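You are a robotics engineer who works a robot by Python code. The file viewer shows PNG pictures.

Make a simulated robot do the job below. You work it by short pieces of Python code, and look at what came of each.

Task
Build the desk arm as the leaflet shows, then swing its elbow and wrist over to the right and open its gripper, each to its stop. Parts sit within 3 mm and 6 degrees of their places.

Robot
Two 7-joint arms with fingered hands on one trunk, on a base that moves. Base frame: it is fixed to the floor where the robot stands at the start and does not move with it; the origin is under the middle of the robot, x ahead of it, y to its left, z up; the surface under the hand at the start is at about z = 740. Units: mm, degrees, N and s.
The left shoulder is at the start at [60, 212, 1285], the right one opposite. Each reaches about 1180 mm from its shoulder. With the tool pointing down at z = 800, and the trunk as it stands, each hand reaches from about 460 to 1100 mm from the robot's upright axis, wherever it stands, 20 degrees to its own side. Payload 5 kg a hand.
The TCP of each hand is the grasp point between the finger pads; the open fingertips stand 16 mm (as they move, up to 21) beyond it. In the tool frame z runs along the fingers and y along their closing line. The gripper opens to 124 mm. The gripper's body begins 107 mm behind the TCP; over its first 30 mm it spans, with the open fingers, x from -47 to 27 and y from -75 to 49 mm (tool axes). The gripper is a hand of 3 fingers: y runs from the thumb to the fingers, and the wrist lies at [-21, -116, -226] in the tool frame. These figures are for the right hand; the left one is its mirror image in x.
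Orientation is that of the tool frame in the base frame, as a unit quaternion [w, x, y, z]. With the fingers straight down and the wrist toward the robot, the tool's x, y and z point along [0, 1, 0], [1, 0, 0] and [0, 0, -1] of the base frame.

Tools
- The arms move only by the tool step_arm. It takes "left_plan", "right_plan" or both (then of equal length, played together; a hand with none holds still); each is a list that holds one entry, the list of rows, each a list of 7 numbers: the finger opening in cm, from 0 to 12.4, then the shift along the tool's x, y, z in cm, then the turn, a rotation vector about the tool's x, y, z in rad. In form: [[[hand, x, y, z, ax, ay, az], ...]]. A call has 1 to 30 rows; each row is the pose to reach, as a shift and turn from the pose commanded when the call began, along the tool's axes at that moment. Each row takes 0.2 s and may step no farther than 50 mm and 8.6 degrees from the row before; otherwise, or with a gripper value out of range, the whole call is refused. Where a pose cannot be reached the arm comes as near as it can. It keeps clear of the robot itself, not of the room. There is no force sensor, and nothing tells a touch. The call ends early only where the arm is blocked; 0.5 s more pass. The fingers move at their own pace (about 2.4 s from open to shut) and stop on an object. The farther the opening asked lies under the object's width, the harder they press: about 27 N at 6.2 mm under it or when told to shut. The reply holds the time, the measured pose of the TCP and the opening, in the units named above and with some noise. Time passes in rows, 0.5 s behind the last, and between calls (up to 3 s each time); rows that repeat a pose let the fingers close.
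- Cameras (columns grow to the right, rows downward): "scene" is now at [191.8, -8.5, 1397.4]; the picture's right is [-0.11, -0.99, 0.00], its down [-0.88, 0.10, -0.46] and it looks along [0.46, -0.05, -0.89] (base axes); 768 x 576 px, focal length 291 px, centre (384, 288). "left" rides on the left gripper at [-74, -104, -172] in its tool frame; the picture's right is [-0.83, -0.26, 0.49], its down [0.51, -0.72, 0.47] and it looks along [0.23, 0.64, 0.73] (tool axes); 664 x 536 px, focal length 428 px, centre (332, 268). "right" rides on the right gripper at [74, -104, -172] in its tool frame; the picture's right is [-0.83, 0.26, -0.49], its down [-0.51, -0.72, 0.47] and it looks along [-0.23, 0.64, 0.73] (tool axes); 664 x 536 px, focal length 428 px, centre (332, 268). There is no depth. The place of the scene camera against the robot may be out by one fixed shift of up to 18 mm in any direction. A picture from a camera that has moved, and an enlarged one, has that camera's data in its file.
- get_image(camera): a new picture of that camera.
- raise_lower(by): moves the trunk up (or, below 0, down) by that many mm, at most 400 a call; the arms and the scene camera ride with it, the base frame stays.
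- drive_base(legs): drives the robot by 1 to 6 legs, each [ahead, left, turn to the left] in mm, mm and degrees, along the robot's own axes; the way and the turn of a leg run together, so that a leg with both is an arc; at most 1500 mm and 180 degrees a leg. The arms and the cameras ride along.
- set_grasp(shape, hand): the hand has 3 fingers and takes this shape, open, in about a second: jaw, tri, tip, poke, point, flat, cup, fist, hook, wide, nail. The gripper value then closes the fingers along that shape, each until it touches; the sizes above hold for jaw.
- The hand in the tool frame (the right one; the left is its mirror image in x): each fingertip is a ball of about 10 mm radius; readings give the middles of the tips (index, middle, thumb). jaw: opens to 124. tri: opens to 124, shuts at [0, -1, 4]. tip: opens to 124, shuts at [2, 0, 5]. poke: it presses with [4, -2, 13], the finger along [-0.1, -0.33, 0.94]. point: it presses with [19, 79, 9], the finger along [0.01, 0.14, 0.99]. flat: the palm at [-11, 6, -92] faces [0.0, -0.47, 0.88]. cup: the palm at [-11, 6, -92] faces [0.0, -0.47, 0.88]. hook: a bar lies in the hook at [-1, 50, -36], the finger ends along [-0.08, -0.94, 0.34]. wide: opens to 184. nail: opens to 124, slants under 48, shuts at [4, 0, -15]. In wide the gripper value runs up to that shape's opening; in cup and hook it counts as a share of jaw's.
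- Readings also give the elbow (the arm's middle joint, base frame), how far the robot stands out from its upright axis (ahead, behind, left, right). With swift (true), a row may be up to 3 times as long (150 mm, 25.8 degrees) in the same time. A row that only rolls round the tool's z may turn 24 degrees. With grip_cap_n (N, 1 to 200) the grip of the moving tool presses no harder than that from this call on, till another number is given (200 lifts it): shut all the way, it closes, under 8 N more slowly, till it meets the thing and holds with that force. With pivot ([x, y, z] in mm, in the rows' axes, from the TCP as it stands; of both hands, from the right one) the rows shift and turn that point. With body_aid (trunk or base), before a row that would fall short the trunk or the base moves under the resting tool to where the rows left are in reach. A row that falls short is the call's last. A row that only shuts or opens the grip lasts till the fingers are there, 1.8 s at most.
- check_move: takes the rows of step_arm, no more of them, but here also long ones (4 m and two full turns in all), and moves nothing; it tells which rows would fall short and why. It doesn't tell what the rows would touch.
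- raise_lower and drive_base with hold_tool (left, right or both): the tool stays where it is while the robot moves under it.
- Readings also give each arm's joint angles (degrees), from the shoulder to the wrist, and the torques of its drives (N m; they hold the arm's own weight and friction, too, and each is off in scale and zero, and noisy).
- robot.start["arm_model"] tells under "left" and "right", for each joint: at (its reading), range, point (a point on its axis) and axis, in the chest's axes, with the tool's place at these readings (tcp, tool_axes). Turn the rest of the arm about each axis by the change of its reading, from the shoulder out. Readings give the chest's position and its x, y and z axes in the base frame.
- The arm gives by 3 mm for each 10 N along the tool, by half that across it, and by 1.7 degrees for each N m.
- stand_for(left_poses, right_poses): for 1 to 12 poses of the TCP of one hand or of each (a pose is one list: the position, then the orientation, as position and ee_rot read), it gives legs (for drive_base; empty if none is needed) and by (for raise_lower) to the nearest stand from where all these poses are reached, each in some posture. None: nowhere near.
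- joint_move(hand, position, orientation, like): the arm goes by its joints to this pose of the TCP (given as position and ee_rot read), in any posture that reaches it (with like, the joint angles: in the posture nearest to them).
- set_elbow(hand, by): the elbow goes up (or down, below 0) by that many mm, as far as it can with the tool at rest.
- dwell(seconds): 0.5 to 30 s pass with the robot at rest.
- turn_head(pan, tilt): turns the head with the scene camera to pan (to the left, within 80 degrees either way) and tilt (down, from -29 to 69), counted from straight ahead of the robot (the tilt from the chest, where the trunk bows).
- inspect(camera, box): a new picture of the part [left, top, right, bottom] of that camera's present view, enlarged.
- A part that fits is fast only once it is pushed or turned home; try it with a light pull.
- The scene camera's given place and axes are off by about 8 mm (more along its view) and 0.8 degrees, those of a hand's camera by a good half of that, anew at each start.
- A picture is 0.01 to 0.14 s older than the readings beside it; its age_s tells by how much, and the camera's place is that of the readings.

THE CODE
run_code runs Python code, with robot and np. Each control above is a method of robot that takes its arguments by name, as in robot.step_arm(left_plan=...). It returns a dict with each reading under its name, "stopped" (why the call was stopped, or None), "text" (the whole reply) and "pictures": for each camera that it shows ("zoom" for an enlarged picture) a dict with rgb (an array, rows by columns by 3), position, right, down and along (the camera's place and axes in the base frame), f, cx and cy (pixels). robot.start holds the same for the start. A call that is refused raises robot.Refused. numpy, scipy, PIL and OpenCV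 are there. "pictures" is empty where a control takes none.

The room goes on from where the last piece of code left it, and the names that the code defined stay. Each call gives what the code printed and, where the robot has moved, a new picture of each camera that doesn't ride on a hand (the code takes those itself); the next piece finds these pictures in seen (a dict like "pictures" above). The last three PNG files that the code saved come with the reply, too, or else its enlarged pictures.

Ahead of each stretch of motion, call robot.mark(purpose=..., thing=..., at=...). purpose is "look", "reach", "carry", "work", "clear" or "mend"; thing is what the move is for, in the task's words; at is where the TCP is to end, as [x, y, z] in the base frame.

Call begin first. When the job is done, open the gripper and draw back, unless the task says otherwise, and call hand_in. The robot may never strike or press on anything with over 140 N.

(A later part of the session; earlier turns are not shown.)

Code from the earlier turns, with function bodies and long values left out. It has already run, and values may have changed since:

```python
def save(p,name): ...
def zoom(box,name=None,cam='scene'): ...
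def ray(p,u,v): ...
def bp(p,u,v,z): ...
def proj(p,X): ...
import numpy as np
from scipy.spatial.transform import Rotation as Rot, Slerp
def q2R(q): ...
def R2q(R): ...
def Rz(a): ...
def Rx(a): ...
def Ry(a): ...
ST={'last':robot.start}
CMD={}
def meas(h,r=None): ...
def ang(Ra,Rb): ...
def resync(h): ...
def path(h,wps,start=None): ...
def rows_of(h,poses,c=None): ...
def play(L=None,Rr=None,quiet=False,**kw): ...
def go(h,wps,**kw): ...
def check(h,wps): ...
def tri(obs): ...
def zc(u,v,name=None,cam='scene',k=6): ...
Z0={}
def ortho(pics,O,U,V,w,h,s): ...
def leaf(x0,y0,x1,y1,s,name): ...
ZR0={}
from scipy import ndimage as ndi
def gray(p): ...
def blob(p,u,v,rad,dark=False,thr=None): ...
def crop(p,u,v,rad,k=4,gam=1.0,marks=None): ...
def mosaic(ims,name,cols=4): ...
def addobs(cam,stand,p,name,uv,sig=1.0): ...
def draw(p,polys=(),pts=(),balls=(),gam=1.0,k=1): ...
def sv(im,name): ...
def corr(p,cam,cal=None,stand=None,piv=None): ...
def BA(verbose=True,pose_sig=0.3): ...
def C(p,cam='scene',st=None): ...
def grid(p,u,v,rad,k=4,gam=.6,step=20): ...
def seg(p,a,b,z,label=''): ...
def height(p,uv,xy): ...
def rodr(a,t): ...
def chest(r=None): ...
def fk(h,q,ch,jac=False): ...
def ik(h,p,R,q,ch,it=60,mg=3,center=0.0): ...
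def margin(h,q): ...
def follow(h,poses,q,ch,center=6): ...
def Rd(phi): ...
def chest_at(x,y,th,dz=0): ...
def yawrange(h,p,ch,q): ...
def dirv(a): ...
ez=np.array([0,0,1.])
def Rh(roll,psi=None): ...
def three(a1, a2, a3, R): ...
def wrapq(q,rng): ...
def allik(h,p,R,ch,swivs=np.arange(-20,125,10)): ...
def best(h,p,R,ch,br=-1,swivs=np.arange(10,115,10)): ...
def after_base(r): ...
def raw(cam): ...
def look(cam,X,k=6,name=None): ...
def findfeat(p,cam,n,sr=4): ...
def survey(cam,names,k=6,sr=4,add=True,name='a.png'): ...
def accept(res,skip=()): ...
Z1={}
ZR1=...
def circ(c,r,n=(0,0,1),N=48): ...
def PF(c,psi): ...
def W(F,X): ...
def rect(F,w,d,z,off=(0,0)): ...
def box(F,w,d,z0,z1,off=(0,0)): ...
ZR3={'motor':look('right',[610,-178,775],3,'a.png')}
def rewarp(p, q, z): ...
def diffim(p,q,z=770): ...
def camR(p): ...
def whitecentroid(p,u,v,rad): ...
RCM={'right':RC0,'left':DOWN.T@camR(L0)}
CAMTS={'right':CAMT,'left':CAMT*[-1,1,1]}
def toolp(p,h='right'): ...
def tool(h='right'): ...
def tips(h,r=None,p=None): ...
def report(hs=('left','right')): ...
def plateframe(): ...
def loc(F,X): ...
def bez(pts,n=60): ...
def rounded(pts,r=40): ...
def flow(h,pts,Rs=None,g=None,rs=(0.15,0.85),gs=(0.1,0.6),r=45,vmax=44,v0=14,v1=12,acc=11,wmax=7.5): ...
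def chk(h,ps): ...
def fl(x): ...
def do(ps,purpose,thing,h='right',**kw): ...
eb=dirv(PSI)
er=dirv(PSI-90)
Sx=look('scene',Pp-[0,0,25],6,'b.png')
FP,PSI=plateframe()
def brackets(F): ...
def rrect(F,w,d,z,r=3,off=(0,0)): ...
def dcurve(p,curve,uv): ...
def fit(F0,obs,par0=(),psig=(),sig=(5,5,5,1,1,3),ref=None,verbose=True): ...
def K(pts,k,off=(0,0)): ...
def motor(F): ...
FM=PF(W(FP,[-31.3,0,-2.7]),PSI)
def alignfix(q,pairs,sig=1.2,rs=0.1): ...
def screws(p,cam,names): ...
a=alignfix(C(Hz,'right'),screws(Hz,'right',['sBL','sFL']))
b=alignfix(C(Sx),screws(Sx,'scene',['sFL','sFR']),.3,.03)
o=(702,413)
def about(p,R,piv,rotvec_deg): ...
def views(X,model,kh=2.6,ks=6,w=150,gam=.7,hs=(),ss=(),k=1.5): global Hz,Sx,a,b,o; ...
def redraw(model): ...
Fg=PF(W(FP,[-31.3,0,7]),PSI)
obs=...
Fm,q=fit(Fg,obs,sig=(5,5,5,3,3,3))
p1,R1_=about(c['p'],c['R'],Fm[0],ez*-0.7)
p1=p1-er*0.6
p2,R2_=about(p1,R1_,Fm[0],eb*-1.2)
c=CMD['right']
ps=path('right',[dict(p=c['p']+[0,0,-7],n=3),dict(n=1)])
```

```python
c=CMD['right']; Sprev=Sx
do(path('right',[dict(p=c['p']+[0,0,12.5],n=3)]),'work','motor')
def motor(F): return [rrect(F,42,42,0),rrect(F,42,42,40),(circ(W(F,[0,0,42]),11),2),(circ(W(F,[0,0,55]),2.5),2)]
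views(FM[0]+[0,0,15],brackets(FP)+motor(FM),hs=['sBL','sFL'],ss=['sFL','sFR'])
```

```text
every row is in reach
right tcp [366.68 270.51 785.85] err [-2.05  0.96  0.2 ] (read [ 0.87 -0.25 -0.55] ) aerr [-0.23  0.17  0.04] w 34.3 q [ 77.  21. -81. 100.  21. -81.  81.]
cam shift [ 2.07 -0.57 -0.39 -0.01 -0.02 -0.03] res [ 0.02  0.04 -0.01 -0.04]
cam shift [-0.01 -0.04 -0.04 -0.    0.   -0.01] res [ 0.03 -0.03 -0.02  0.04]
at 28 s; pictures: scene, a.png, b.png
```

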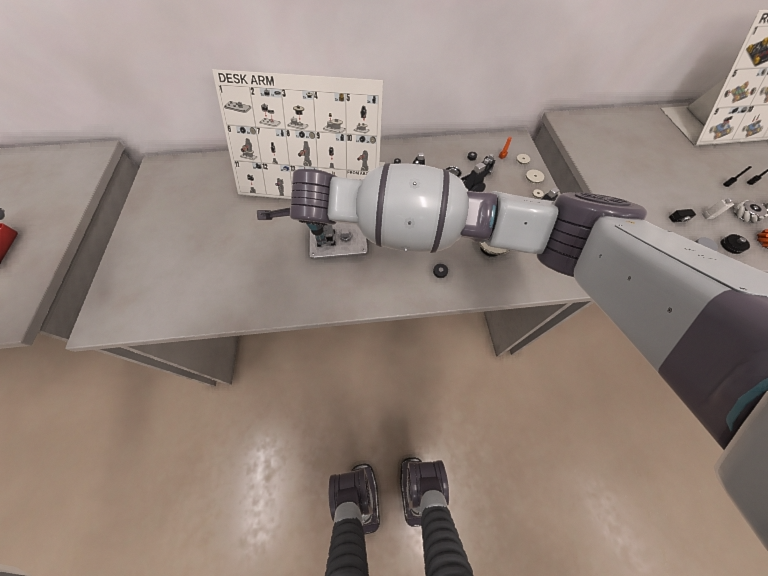

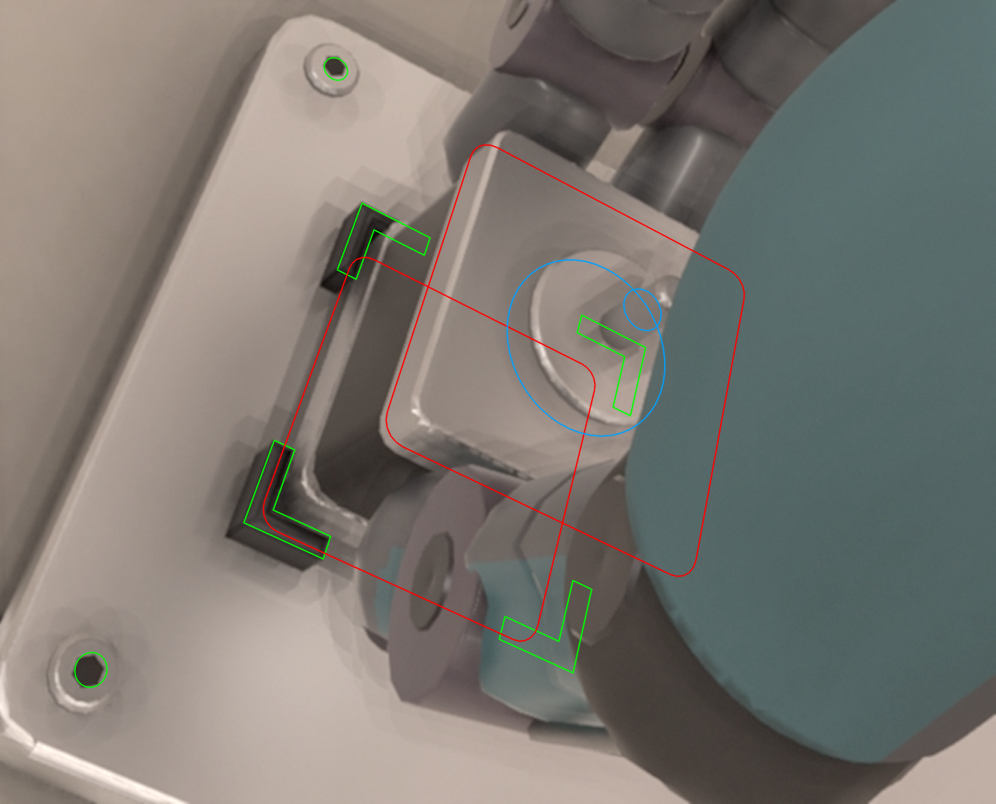

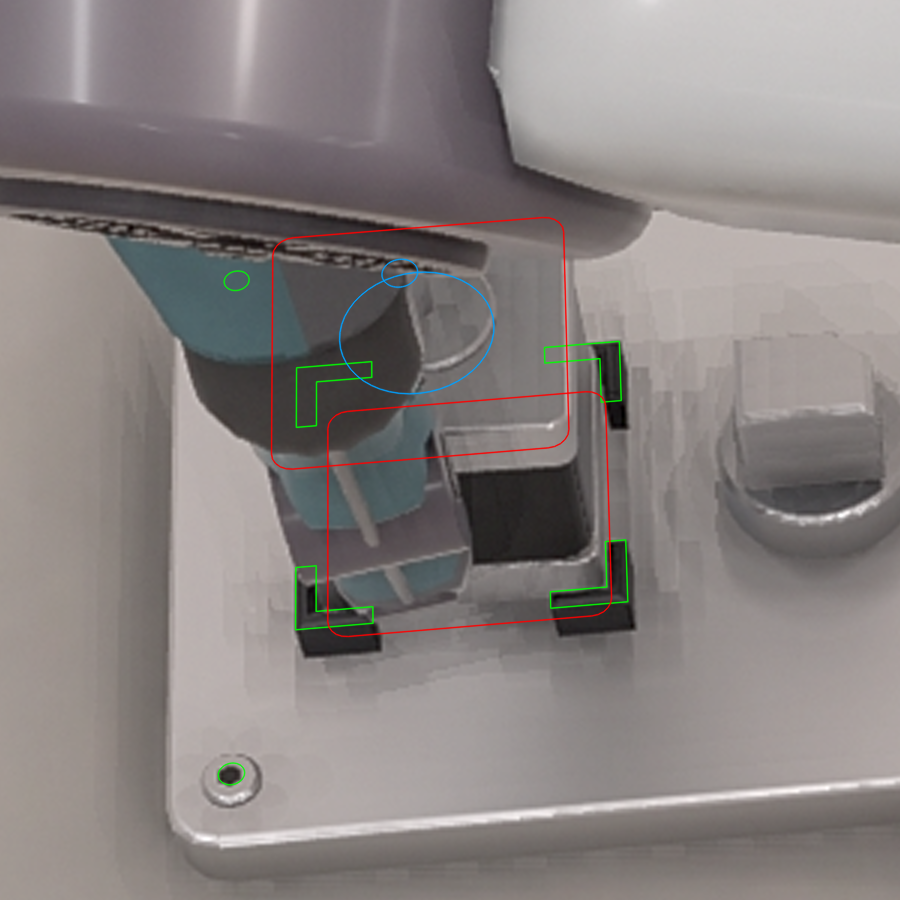

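```python
mosaic([grid(Sprev,410,325,45,9,gam=1,step=10),grid(Sx,410,325,45,9,gam=1,step=10)],'a.png')
q=C(ZR3['motor'],'right'); F=PF([613,-174,741],-37); 
obs=[(q,lambda F,t:rrect(F,42,42,t[0]),[(340,97),(450,180),(240,110),(150,205),(440,310),(390,385)]),
(q,lambda F,t:rrect(F,42,42,t[1]),[(135,380),(230,445),(85,320)]),
(q,lambda F,t:rrect(F,42,42,0),[(130,404),(220,465),(68,345)]),
(q,lambda F,t:rrect(F,42,42,t[2]),[(150,320),(280,408)]),
(q,lambda F,t:circ(W(F,[0,0,t[3]]),11),[(248,225),(325,163),(400,240),(320,303)]),
(q,lambda F,t:W(F,[0,0,t[4]]),[(356,189)])]
F,t=fit(F,obs,(40,8,32,42,55),(3,3,3,3,3),sig=(5,5,3,.1,.1,3))
sv(draw(q,[rrect(F,42,42,z) for z in (0,t[0],t[1],t[2])],k=1.5),'b.png')
```

```text
pos [ 615.27 -175.58  736.13] loc [452.9  144.05 -16.25] rot [ -0.     0.01 -48.18] par [40.98  9.3  31.45 42.39 56.47] sd [0.18 0.74 2.08 0.1  0.1  0.44 1.12 0.6  0.68 0.93 1.01]
res mm [ 0.22 -0.   -0.18 -0.07 -0.59 -0.64 -0.02 -0.06 -0.35  0.1   0.02  0.35  0.19 -0.18  0.04  0.07  0.37  0.36 -0.03 -0.01]
at 28 s; pictures: a.png, b.png
```

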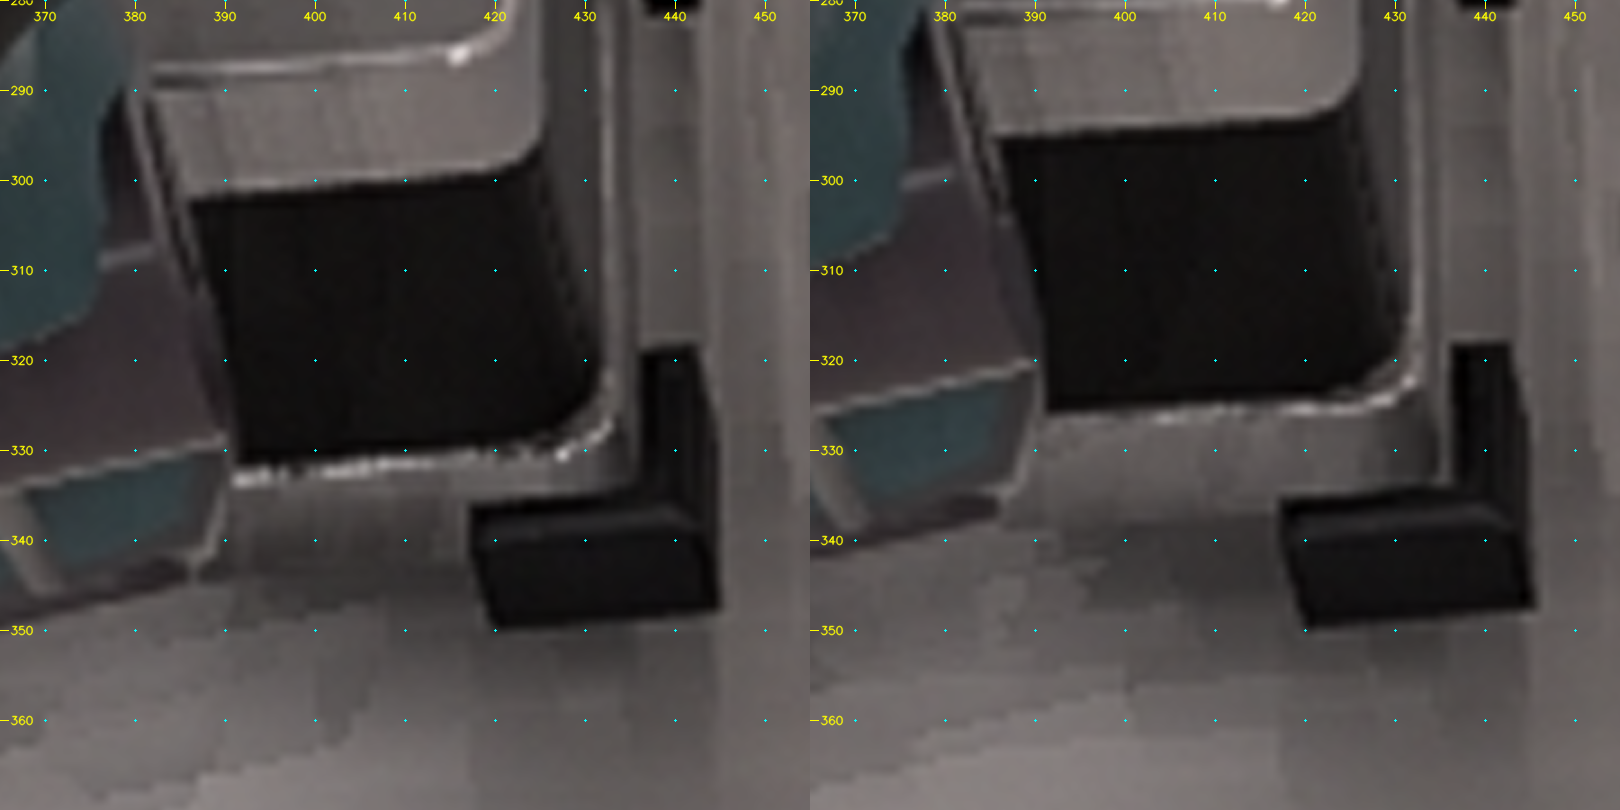

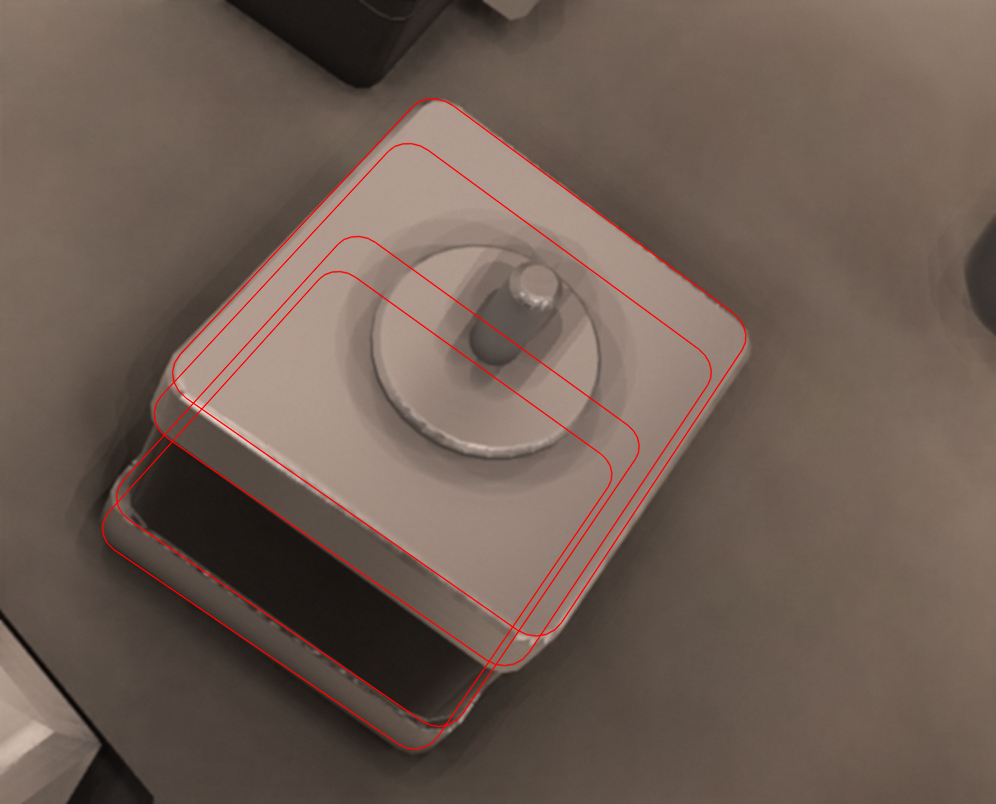

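```python
c=CMD['right']; p0=c['p'].copy()
do(path('right',[dict(p=p0+[0,0,7],n=2,g=20),dict(p=p0+[0,0,1],n=2),dict(p=p0+[0,0,-6],n=3)]),'mend','motor')
views(FM[0]+[0,0,15],brackets(FP)+motor(FM),hs=['sBL','sFL'],ss=['sFL','sFR'])
mosaic([grid(Sprev,410,325,45,6,gam=1,step=10),grid(Sx,410,325,45,6,gam=1,step=10)],'b.png')
```

```text
every row is in reach
right tcp [367.31 271.81 780.65] err [-1.42  2.27  0.99] (read [-0.63  1.65  1.95] ) aerr [-0.23  0.02  0.13] w 32.1 q [ 77.  20. -81.  99.  21. -81.  81.]
cam shift [ 1.04 -1.39  0.63 -0.02 -0.03 -0.03] res [ 0.03  0.   -0.01 -0.01]
cam shift [ 0.02  0.01 -0.01  0.   -0.   -0.  ] res [ 0.03 -0.04 -0.03  0.04]
at 30 s; pictures: scene, a.png, b.png
```

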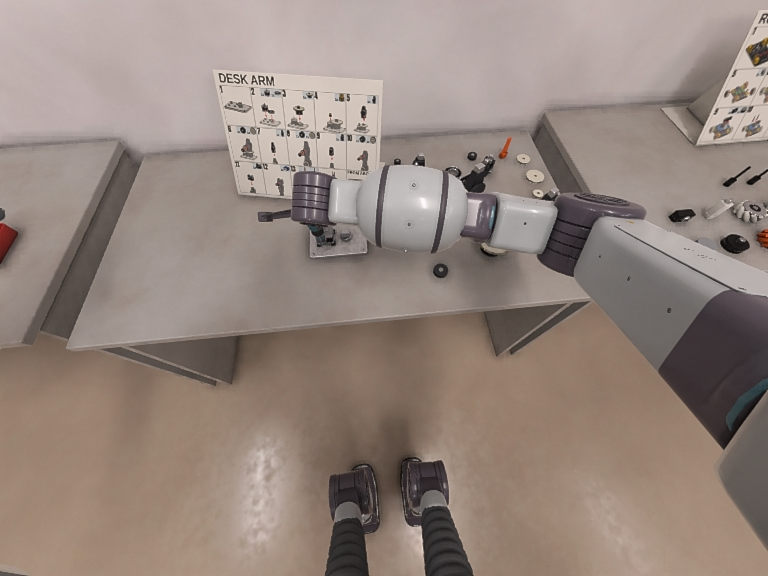

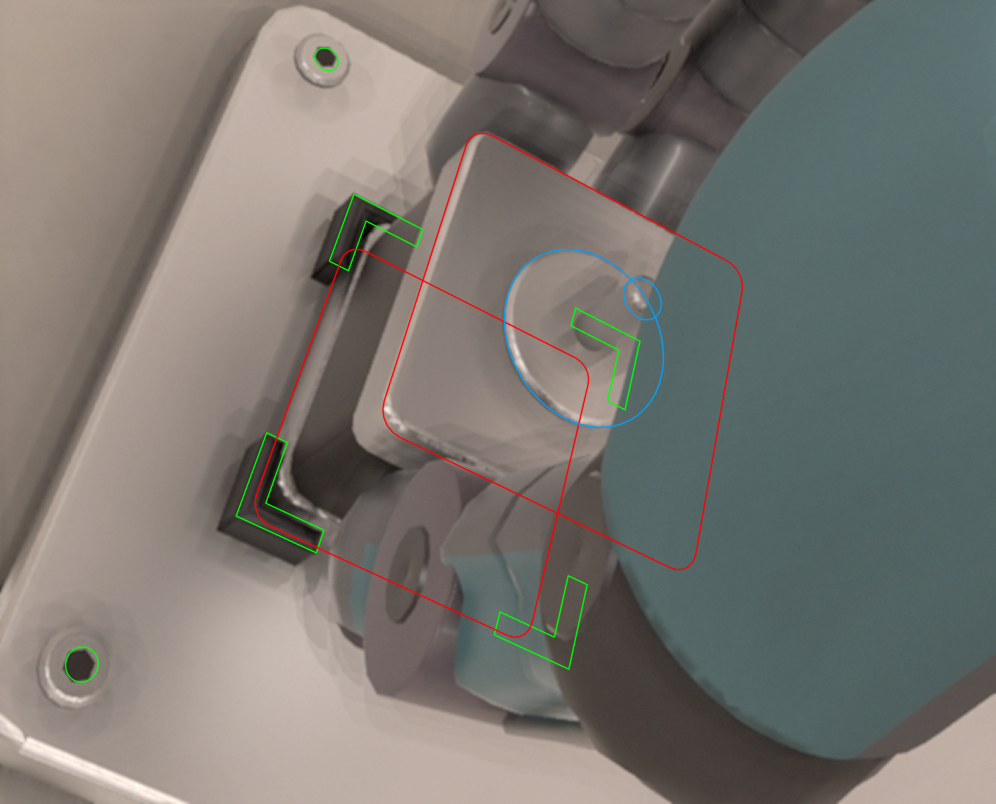

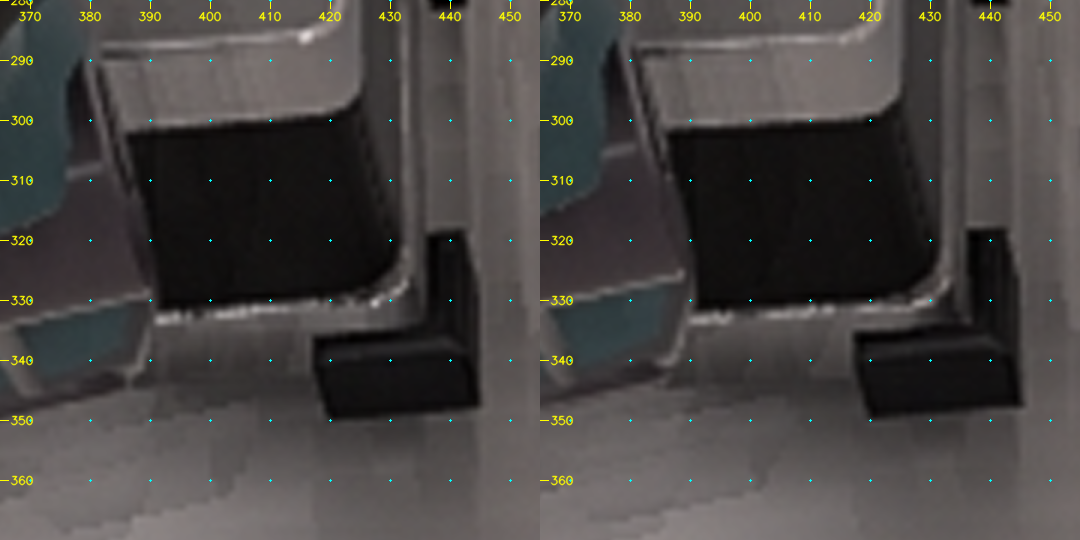

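```python
c=CMD['right']; p0=c['p'].copy()
do(path('right',[dict(p=p0+[0,0,-11],n=4),dict(n=1)]),'work','motor')
S_a=look('scene',FM[0]+[0,0,15]); zt=tool()[0][2]
do(path('right',[dict(p=[p0[0],p0[1],zt+6.0],n=4)]),'work','motor')
S_b=look('scene',FM[0]+[0,0,15])
mosaic([grid(Sx,410,325,45,6,gam=1,step=10),grid(S_a,410,325,45,6,gam=1,step=10),grid(S_b,410,325,45,6,gam=1,step=10)],'b.png')
```

```text
every row is in reach
right tcp [368.26 269.77 780.88] err [-0.47  0.23 12.23] (read [-0.93  0.55 11.95] ) aerr [ 0.08 -0.31  0.04] w 33.1 q [ 77.  20. -81.  99.  20. -80.  81.]
every row is in reach
right tcp [368.4  270.85 785.71] err [-0.33  1.31 -1.17] (read [-1.33  0.75  0.42] ) aerr [-0.21  0.13  0.02] w 32.4 q [ 78.  21. -81. 100.  21. -81.  81.]
at 33 s; pictures: scene, b.png
```

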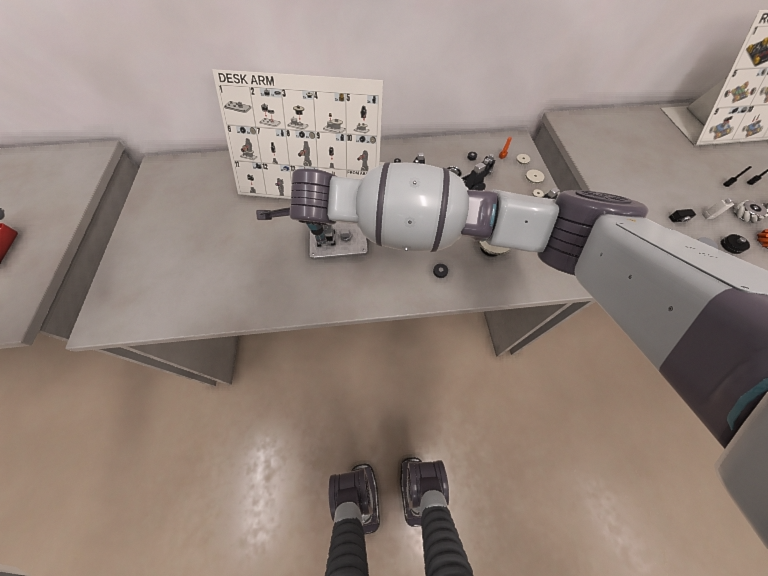

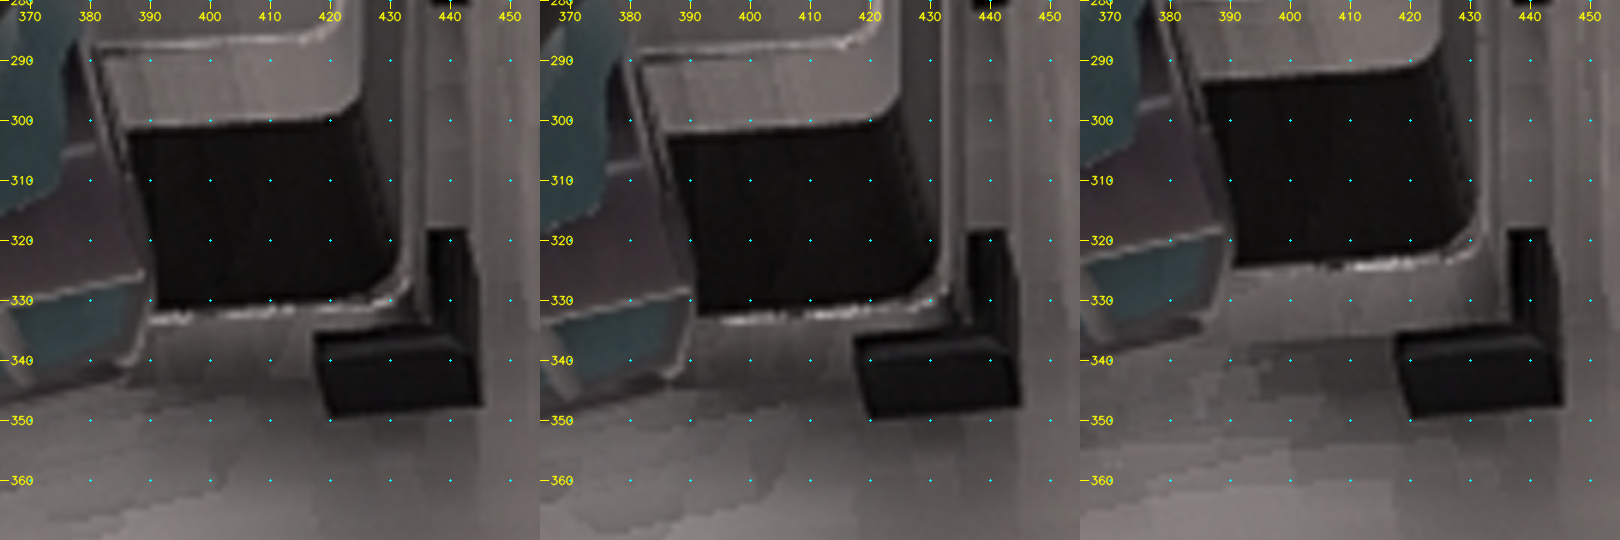

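```python
c=CMD['right']
do(path('right',[dict(p=[c['p'][0],c['p'][1],778.5],n=3)]),'carry','motor')
def ringc(p,cam,X,rad=27,thr=None):
    q=C(p,cam) if 'c' not in p else p; uv=proj(q,np.array(X,float)); s=q['f']/np.linalg.norm(X-q['position']); g=gray(p)
    yy,xx=np.mgrid[:g.shape[0],:g.shape[1]]; m=(g<(thr or 48))&(np.hypot(xx-uv[0],yy-uv[1])<rad*1.35*s)
    lab,n=ndi.label(m); k=np.argmax(np.bincount(lab[lab>0])); m=ndi.binary_fill_holes(lab==k); yy,xx=np.nonzero(m); return np.array([xx.mean()+.5,yy.mean()+.5]),m.sum()
Xb=np.array([664,-73,750.]); ob=[]; ims=[]
for cam,st,p in [('scene',0,Z0['wrist']),('scene',1,Z1['mid']),('right',0,ZR0['a']),('right',1,ZR1['bear'])]:
    uv,ar=ringc(p,cam,Xb); ob.append((C(p,cam,st),*uv)); print(uv,ar)
Xb,e=tri(ob); print(Xb,e)
for q,u,v in ob:
    s=q['f']/np.linalg.norm(Xb-q['position']); z=dict(q); z['rgb']=draw(q,[circ(Xb,26.3),(circ(Xb,15.3),1),(circ(Xb-[0,0,9],26.3),2)]); ims.append(crop(z,u,v,36*s,400/(72*s)))
mosaic(ims,'a.png')
```

```text
every row is in reach
right tcp [365.9  270.14 780.03] err [-2.82  0.6   1.53] (read [ 0.77 -0.75  1.7 ] ) aerr [-0.14 -0.1   0.01] w 32.6 q [ 77.  20. -81.  99.  21. -81.  81.]
[554.13 137.91] 7762
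[406.76 169.37] 5039
[205.34 242.56] 19414
[349.59 263.36] 16455
[663.88 -72.37 751.07] [0.3, 0.2, 0.5, 0.7]
at 33 s; pictures: scene, a.png
```

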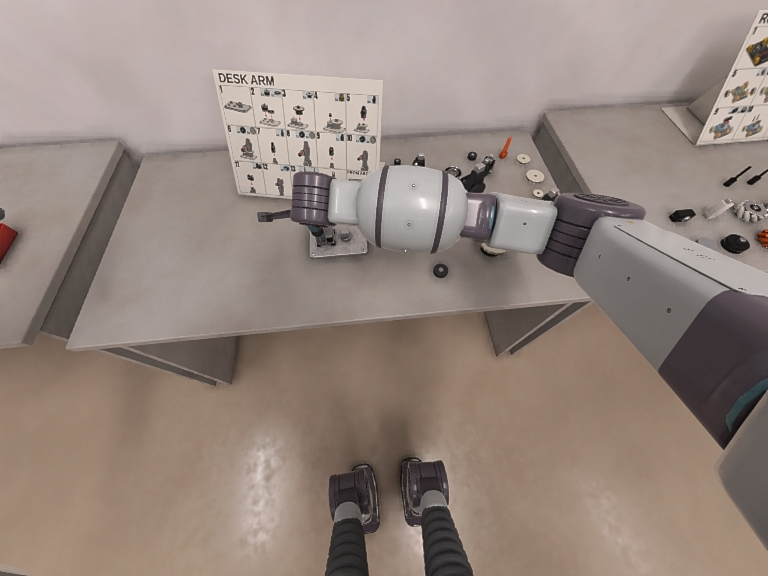

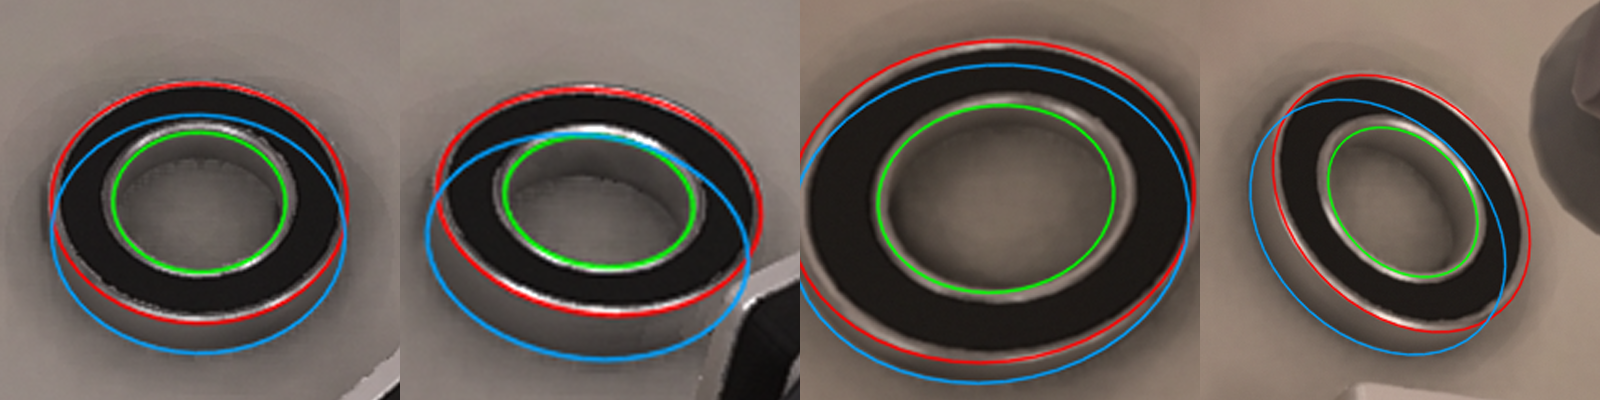

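```python
c=CMD['right']; p0=c['p'].copy()
do(path('right',[dict(g=58,n=1)]),'clear','motor',quiet=True)
Rg=Rd(-25); Pg=np.array([663.9,-72.4,757])+3.8*Rg[:,0]
ps=flow('right',[[p0[0],p0[1],865],[440,110,905],[600,-30,905],[Pg[0],Pg[1],880],Pg+[0,0,32]],[Rg],g=76,rs=(60,-130),gs=(0.2,1),r=45); print(len(ps))
do(ps,'reach','bearing')
def H(X=None,k=3,h='right',free=True):
    """hand picture, corrected; in free air its pose is blended with the commanded one"""
    p=raw(h) if X is None else look(h,X,k); return blend(p,h) if free else C(p,h)
def blend(p,h='right',cal=True):
    P,R=toolp(p,h); c=CMD[h]; Pb=.55*c['p']+.2*P+.25*np.array(ST['last'][h+'_position']); Rb=Rot.from_rotvec(.4*Rot.from_matrix(R@c['R'].T).as_rotvec()).as_matrix()@c['R']
    Rc=Rb@RCM[h]; q=dict(p); q.update(position=Pb+Rb@CAMTS[h],right=Rc[:,0],down=Rc[:,1],along=Rc[:,2])
    if cal: q=C(q,h); q['c']=1
    return q
q=H(); sv(draw(q,[circ(Xb,27),(circ(Xb,15.3),1)],balls=[(X,9.5) for X in CMD['right']['p']+np.array(ST['last']['right_fingertips'])@CMD['right']['R'].T],k=1.5),'a.png')
Sx=look('scene',FM[0]+[0,-25,15]); sv(draw(C(Sx),brackets(FP)+motor(FM),k=2)[250:850,450:1150],'b.png')
```

```text
every row is in reach
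17
every row is in reach
right tcp [663.9  -68.85 790.39] err [-1.6   0.11  1.39] (read [-0.91 -1.44  0.8 ] ) aerr [-0.08 -0.13 -0.09] w 72.9 q [ 81.  35. -69.  72.  28. -74.  80.]
at 39 s; pictures: scene, a.png, b.png
```

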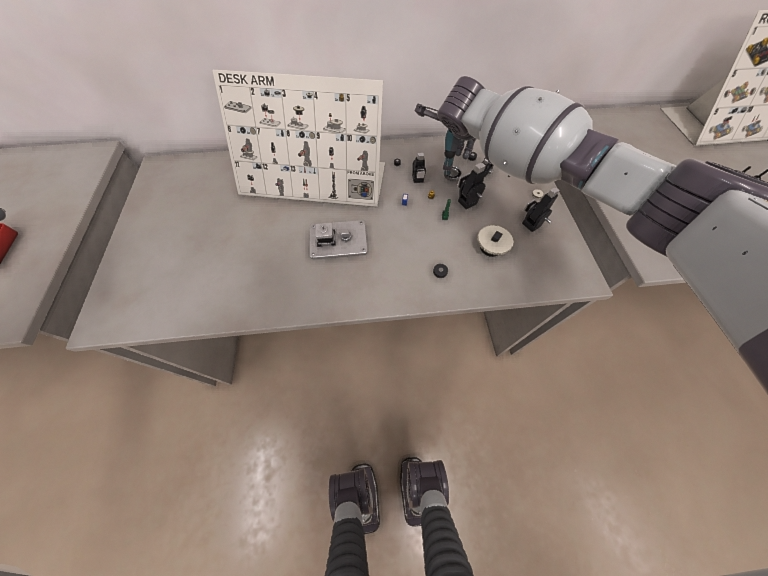

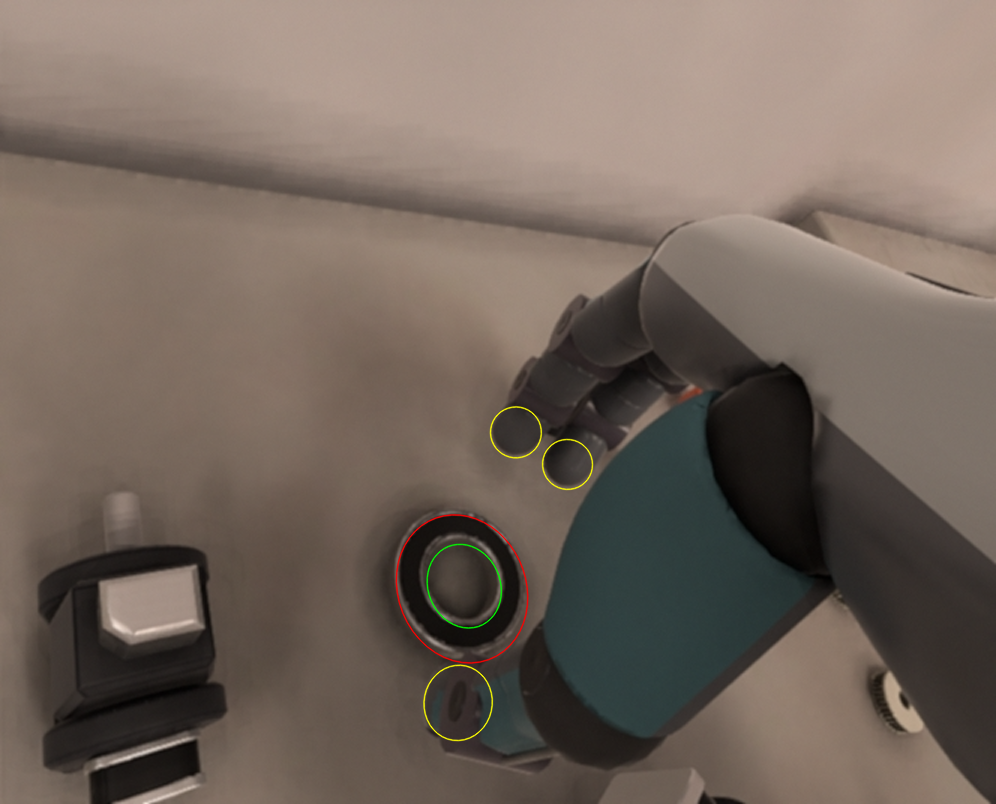

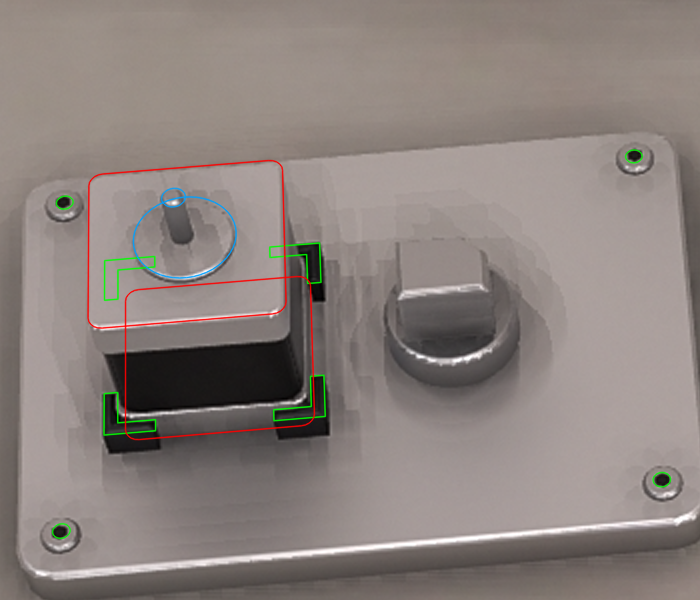

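```python
Pg=Pg+Rg[:,1]*0.8+Rg[:,0]*.4; Pg[2]=755.5
do(path('right',[dict(p=Pg+[0,0,8],v=13),dict(p=Pg,v=4)]),'reach','bearing'); print(ST['last']['right_fingertips'])
def tipsc(h='right'): return CMD[h]['p']+np.array(ST['last'][h+'_fingertips'])@CMD[h]['R'].T
q=H(Xb,2.5); sv(draw(q,[circ(Xb,27),(circ(Xb,15.3),1)],balls=[(X,9.5) for X in tipsc()],k=1.5),'a.png')
Sx=look('scene',Xb); sv(draw(C(Sx),[circ(Xb,27)],balls=[(X,9.5) for X in tipsc()],k=3)[500:1200,750:1550],'b.png')
```

```text
every row is in reach
right tcp [665.57 -68.57 757.02] err [-0.83  0.36  1.52] (read [-1.4  -0.17  0.8 ] ) aerr [ 0.   -0.12  0.12] w 72.9 q [ 79.  33. -69.  69.  27. -72.  80.]
[[8.1, 47.5, 4.8], [-16.0, 47.2, 5.0], [0.5, -48.4, 3.3]]
at 40 s; pictures: scene, a.png, b.png
```

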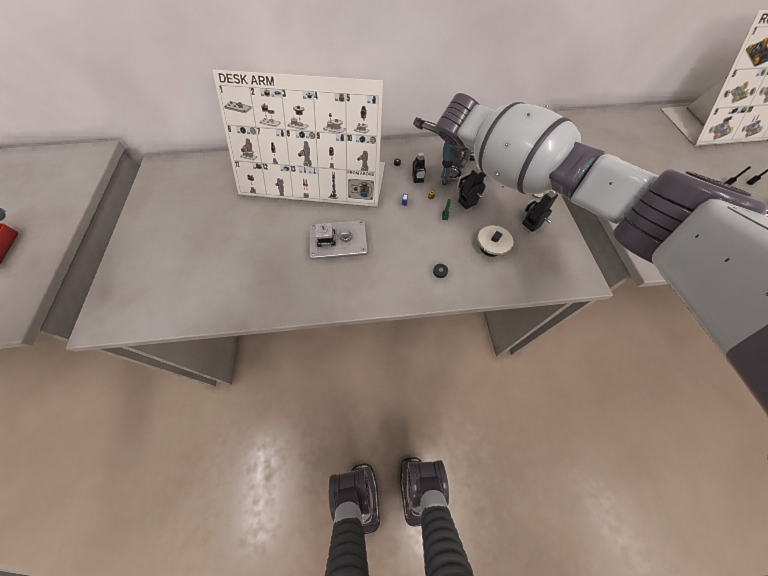

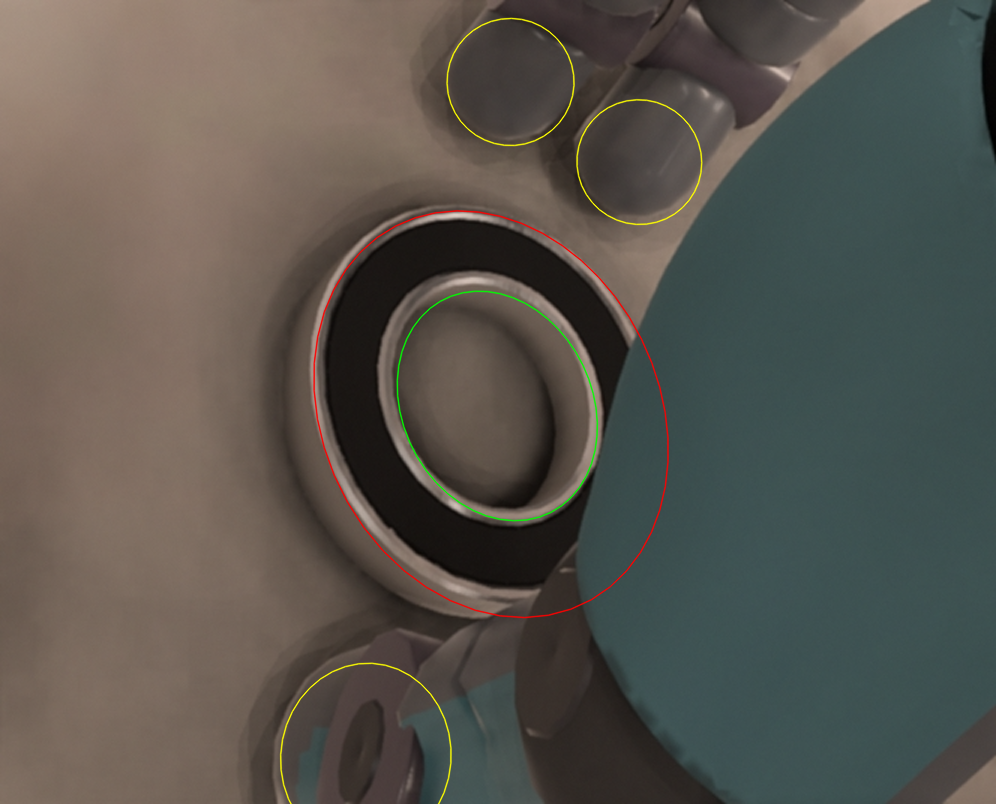

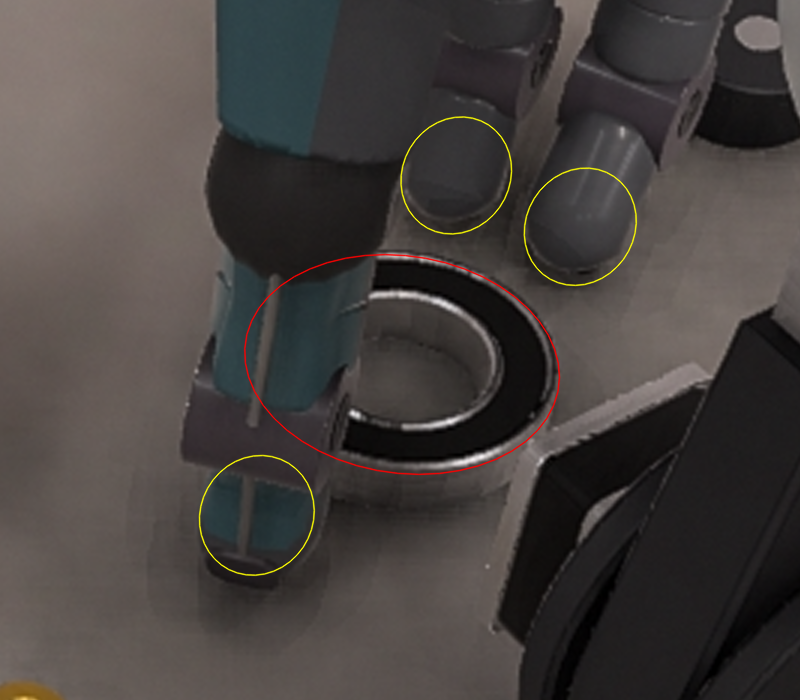

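```python
Pg[2]=754
robot.mark(purpose='reach',thing='bearing',at=fl(Pg))
go('right',[dict(p=Pg,g=64),dict(g=40,n=2)]); print(ST['last']['right_fingertips'])
do(path('right',[dict(p=Pg+[0,0,12],v=6),dict(p=Pg+[0,0,40],v=14)]),'carry','bearing'); print(ST['last']['right_fingertips'])
def cyl(F,r,z0,z1,col=0): return [(circ(W(F,[0,0,z0]),r,F[1][:,2]),col),(circ(W(F,[0,0,z1]),r,F[1][:,2]),col)]
def bearing(F): return cyl(F,27.3,-9,0)+[(circ(F[0],15.3,F[1][:,2]),1)]
Fb=PF(CMD['right']['p']+CMD['right']['R']@[-3.8,-.5,5],PSI)
views(Fb[0],bearing(Fb),w=110)
```

```text
right tcp [665.53 -67.   762.44] err [-0.87  1.93  8.44] (read [-0.3   1.63  8.1 ] ) aerr [ 0.06 -0.24  0.02] w 35.6 q [ 80.  34. -69.  69.  27. -72.  80.]
[[8.6, 22.6, 3.8], [-17.0, 29.1, 4.2], [0.3, -26.3, 3.3]]
every row is in reach
right tcp [664.92 -69.13 794.26] err [-1.48 -0.2   0.26] (read [1.2  0.63 0.2 ] ) aerr [ 0.01 -0.08 -0.05] w 37.4 q [ 81.  35. -69.  72.  28. -74.  80.]
[[9.4, 30.2, 5.9], [-14.7, 29.4, 4.6], [0.4, -31.4, 4.3]]
at 43 s; pictures: scene, a.png, b.png
```

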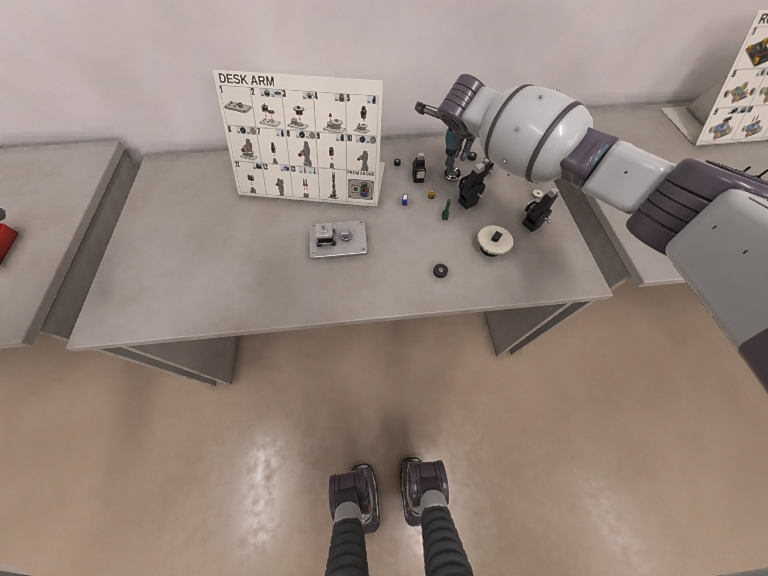

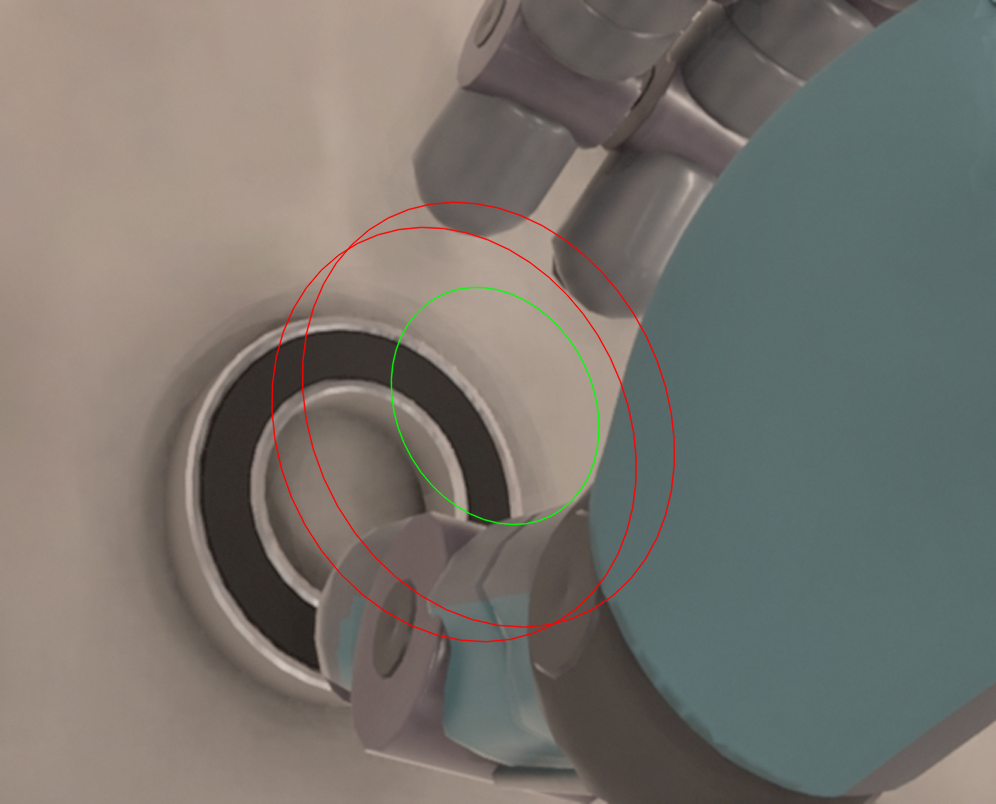

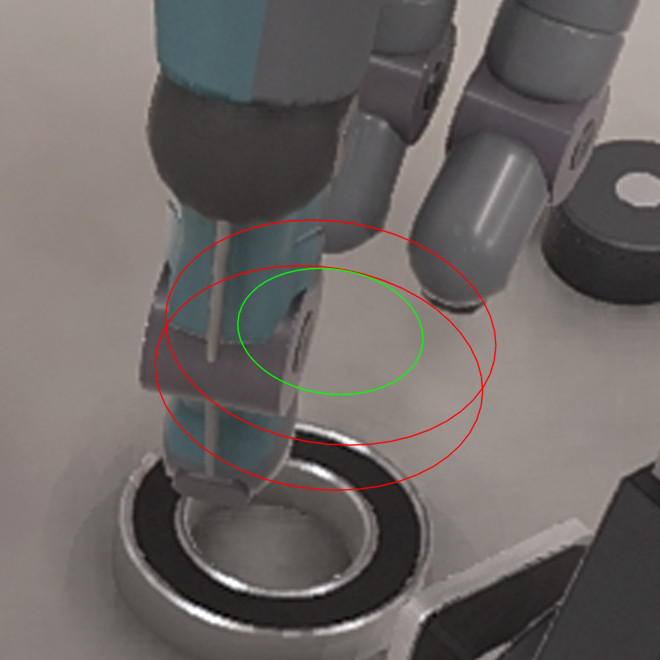

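```python
q=H(Xb,2.5); obs=[(a,lambda F,t:circ(F[0],t[0]),K([(200,480),(335,329),(510,510),(270,640),(430,358)],1.5)),(a,lambda F,t:circ(F[0],t[1]),K([(250,480),(350,379),(469,500),(300,594)],1.5)),
 (b,lambda F,t:circ(F[0],t[0]),K([(133,510),(415,540),(280,618),(380,470)],3,o))]
Fb,t=fit(PF(Xb,PSI),obs,(24.7,17.5),(1,1),sig=(5,5,1,.1,.1,.1)); Xb=Fb[0]
Pg=Xb+3.8*Rg[:,0]+0.5*Rg[:,1]; Pg[2]=752
do(path('right',[dict(p=Pg+[0,0,30],g=66,n=2),dict(p=Pg+[0,0,10],v=10),dict(p=Pg,v=4),dict(n=1)]),'mend','bearing'); print(ST['last']['right_fingertips'])
views(Xb,bearing(Fb),w=110)
```

```text
pos [661.76 -70.5  752.92] loc [360.47 212.32   0.53] rot [ 0. -0.  0.] par [24.41 17.09] sd [0.2  0.22 0.37 0.1  0.1  0.1  0.12 0.18]
res mm [ 0.03  0.09  0.15  0.06  0.39  0.04 -0.19  0.45 -0.12 -0.03 -0.33 -0.03 -1.4 ]
every row is in reach
right tcp [663.42 -64.38 756.32] err [-0.39  2.88  4.32] (read [-0.02  1.17  3.8 ] ) aerr [ 0.12 -0.49 -0.01] w 65.2 q [ 79.  33. -69.  69.  26. -72.  80.]
[[8.7, 42.2, 5.8], [-15.4, 41.7, 4.7], [-0.4, -44.3, 3.3]]
at 45 s; pictures: scene, a.png, b.png
```

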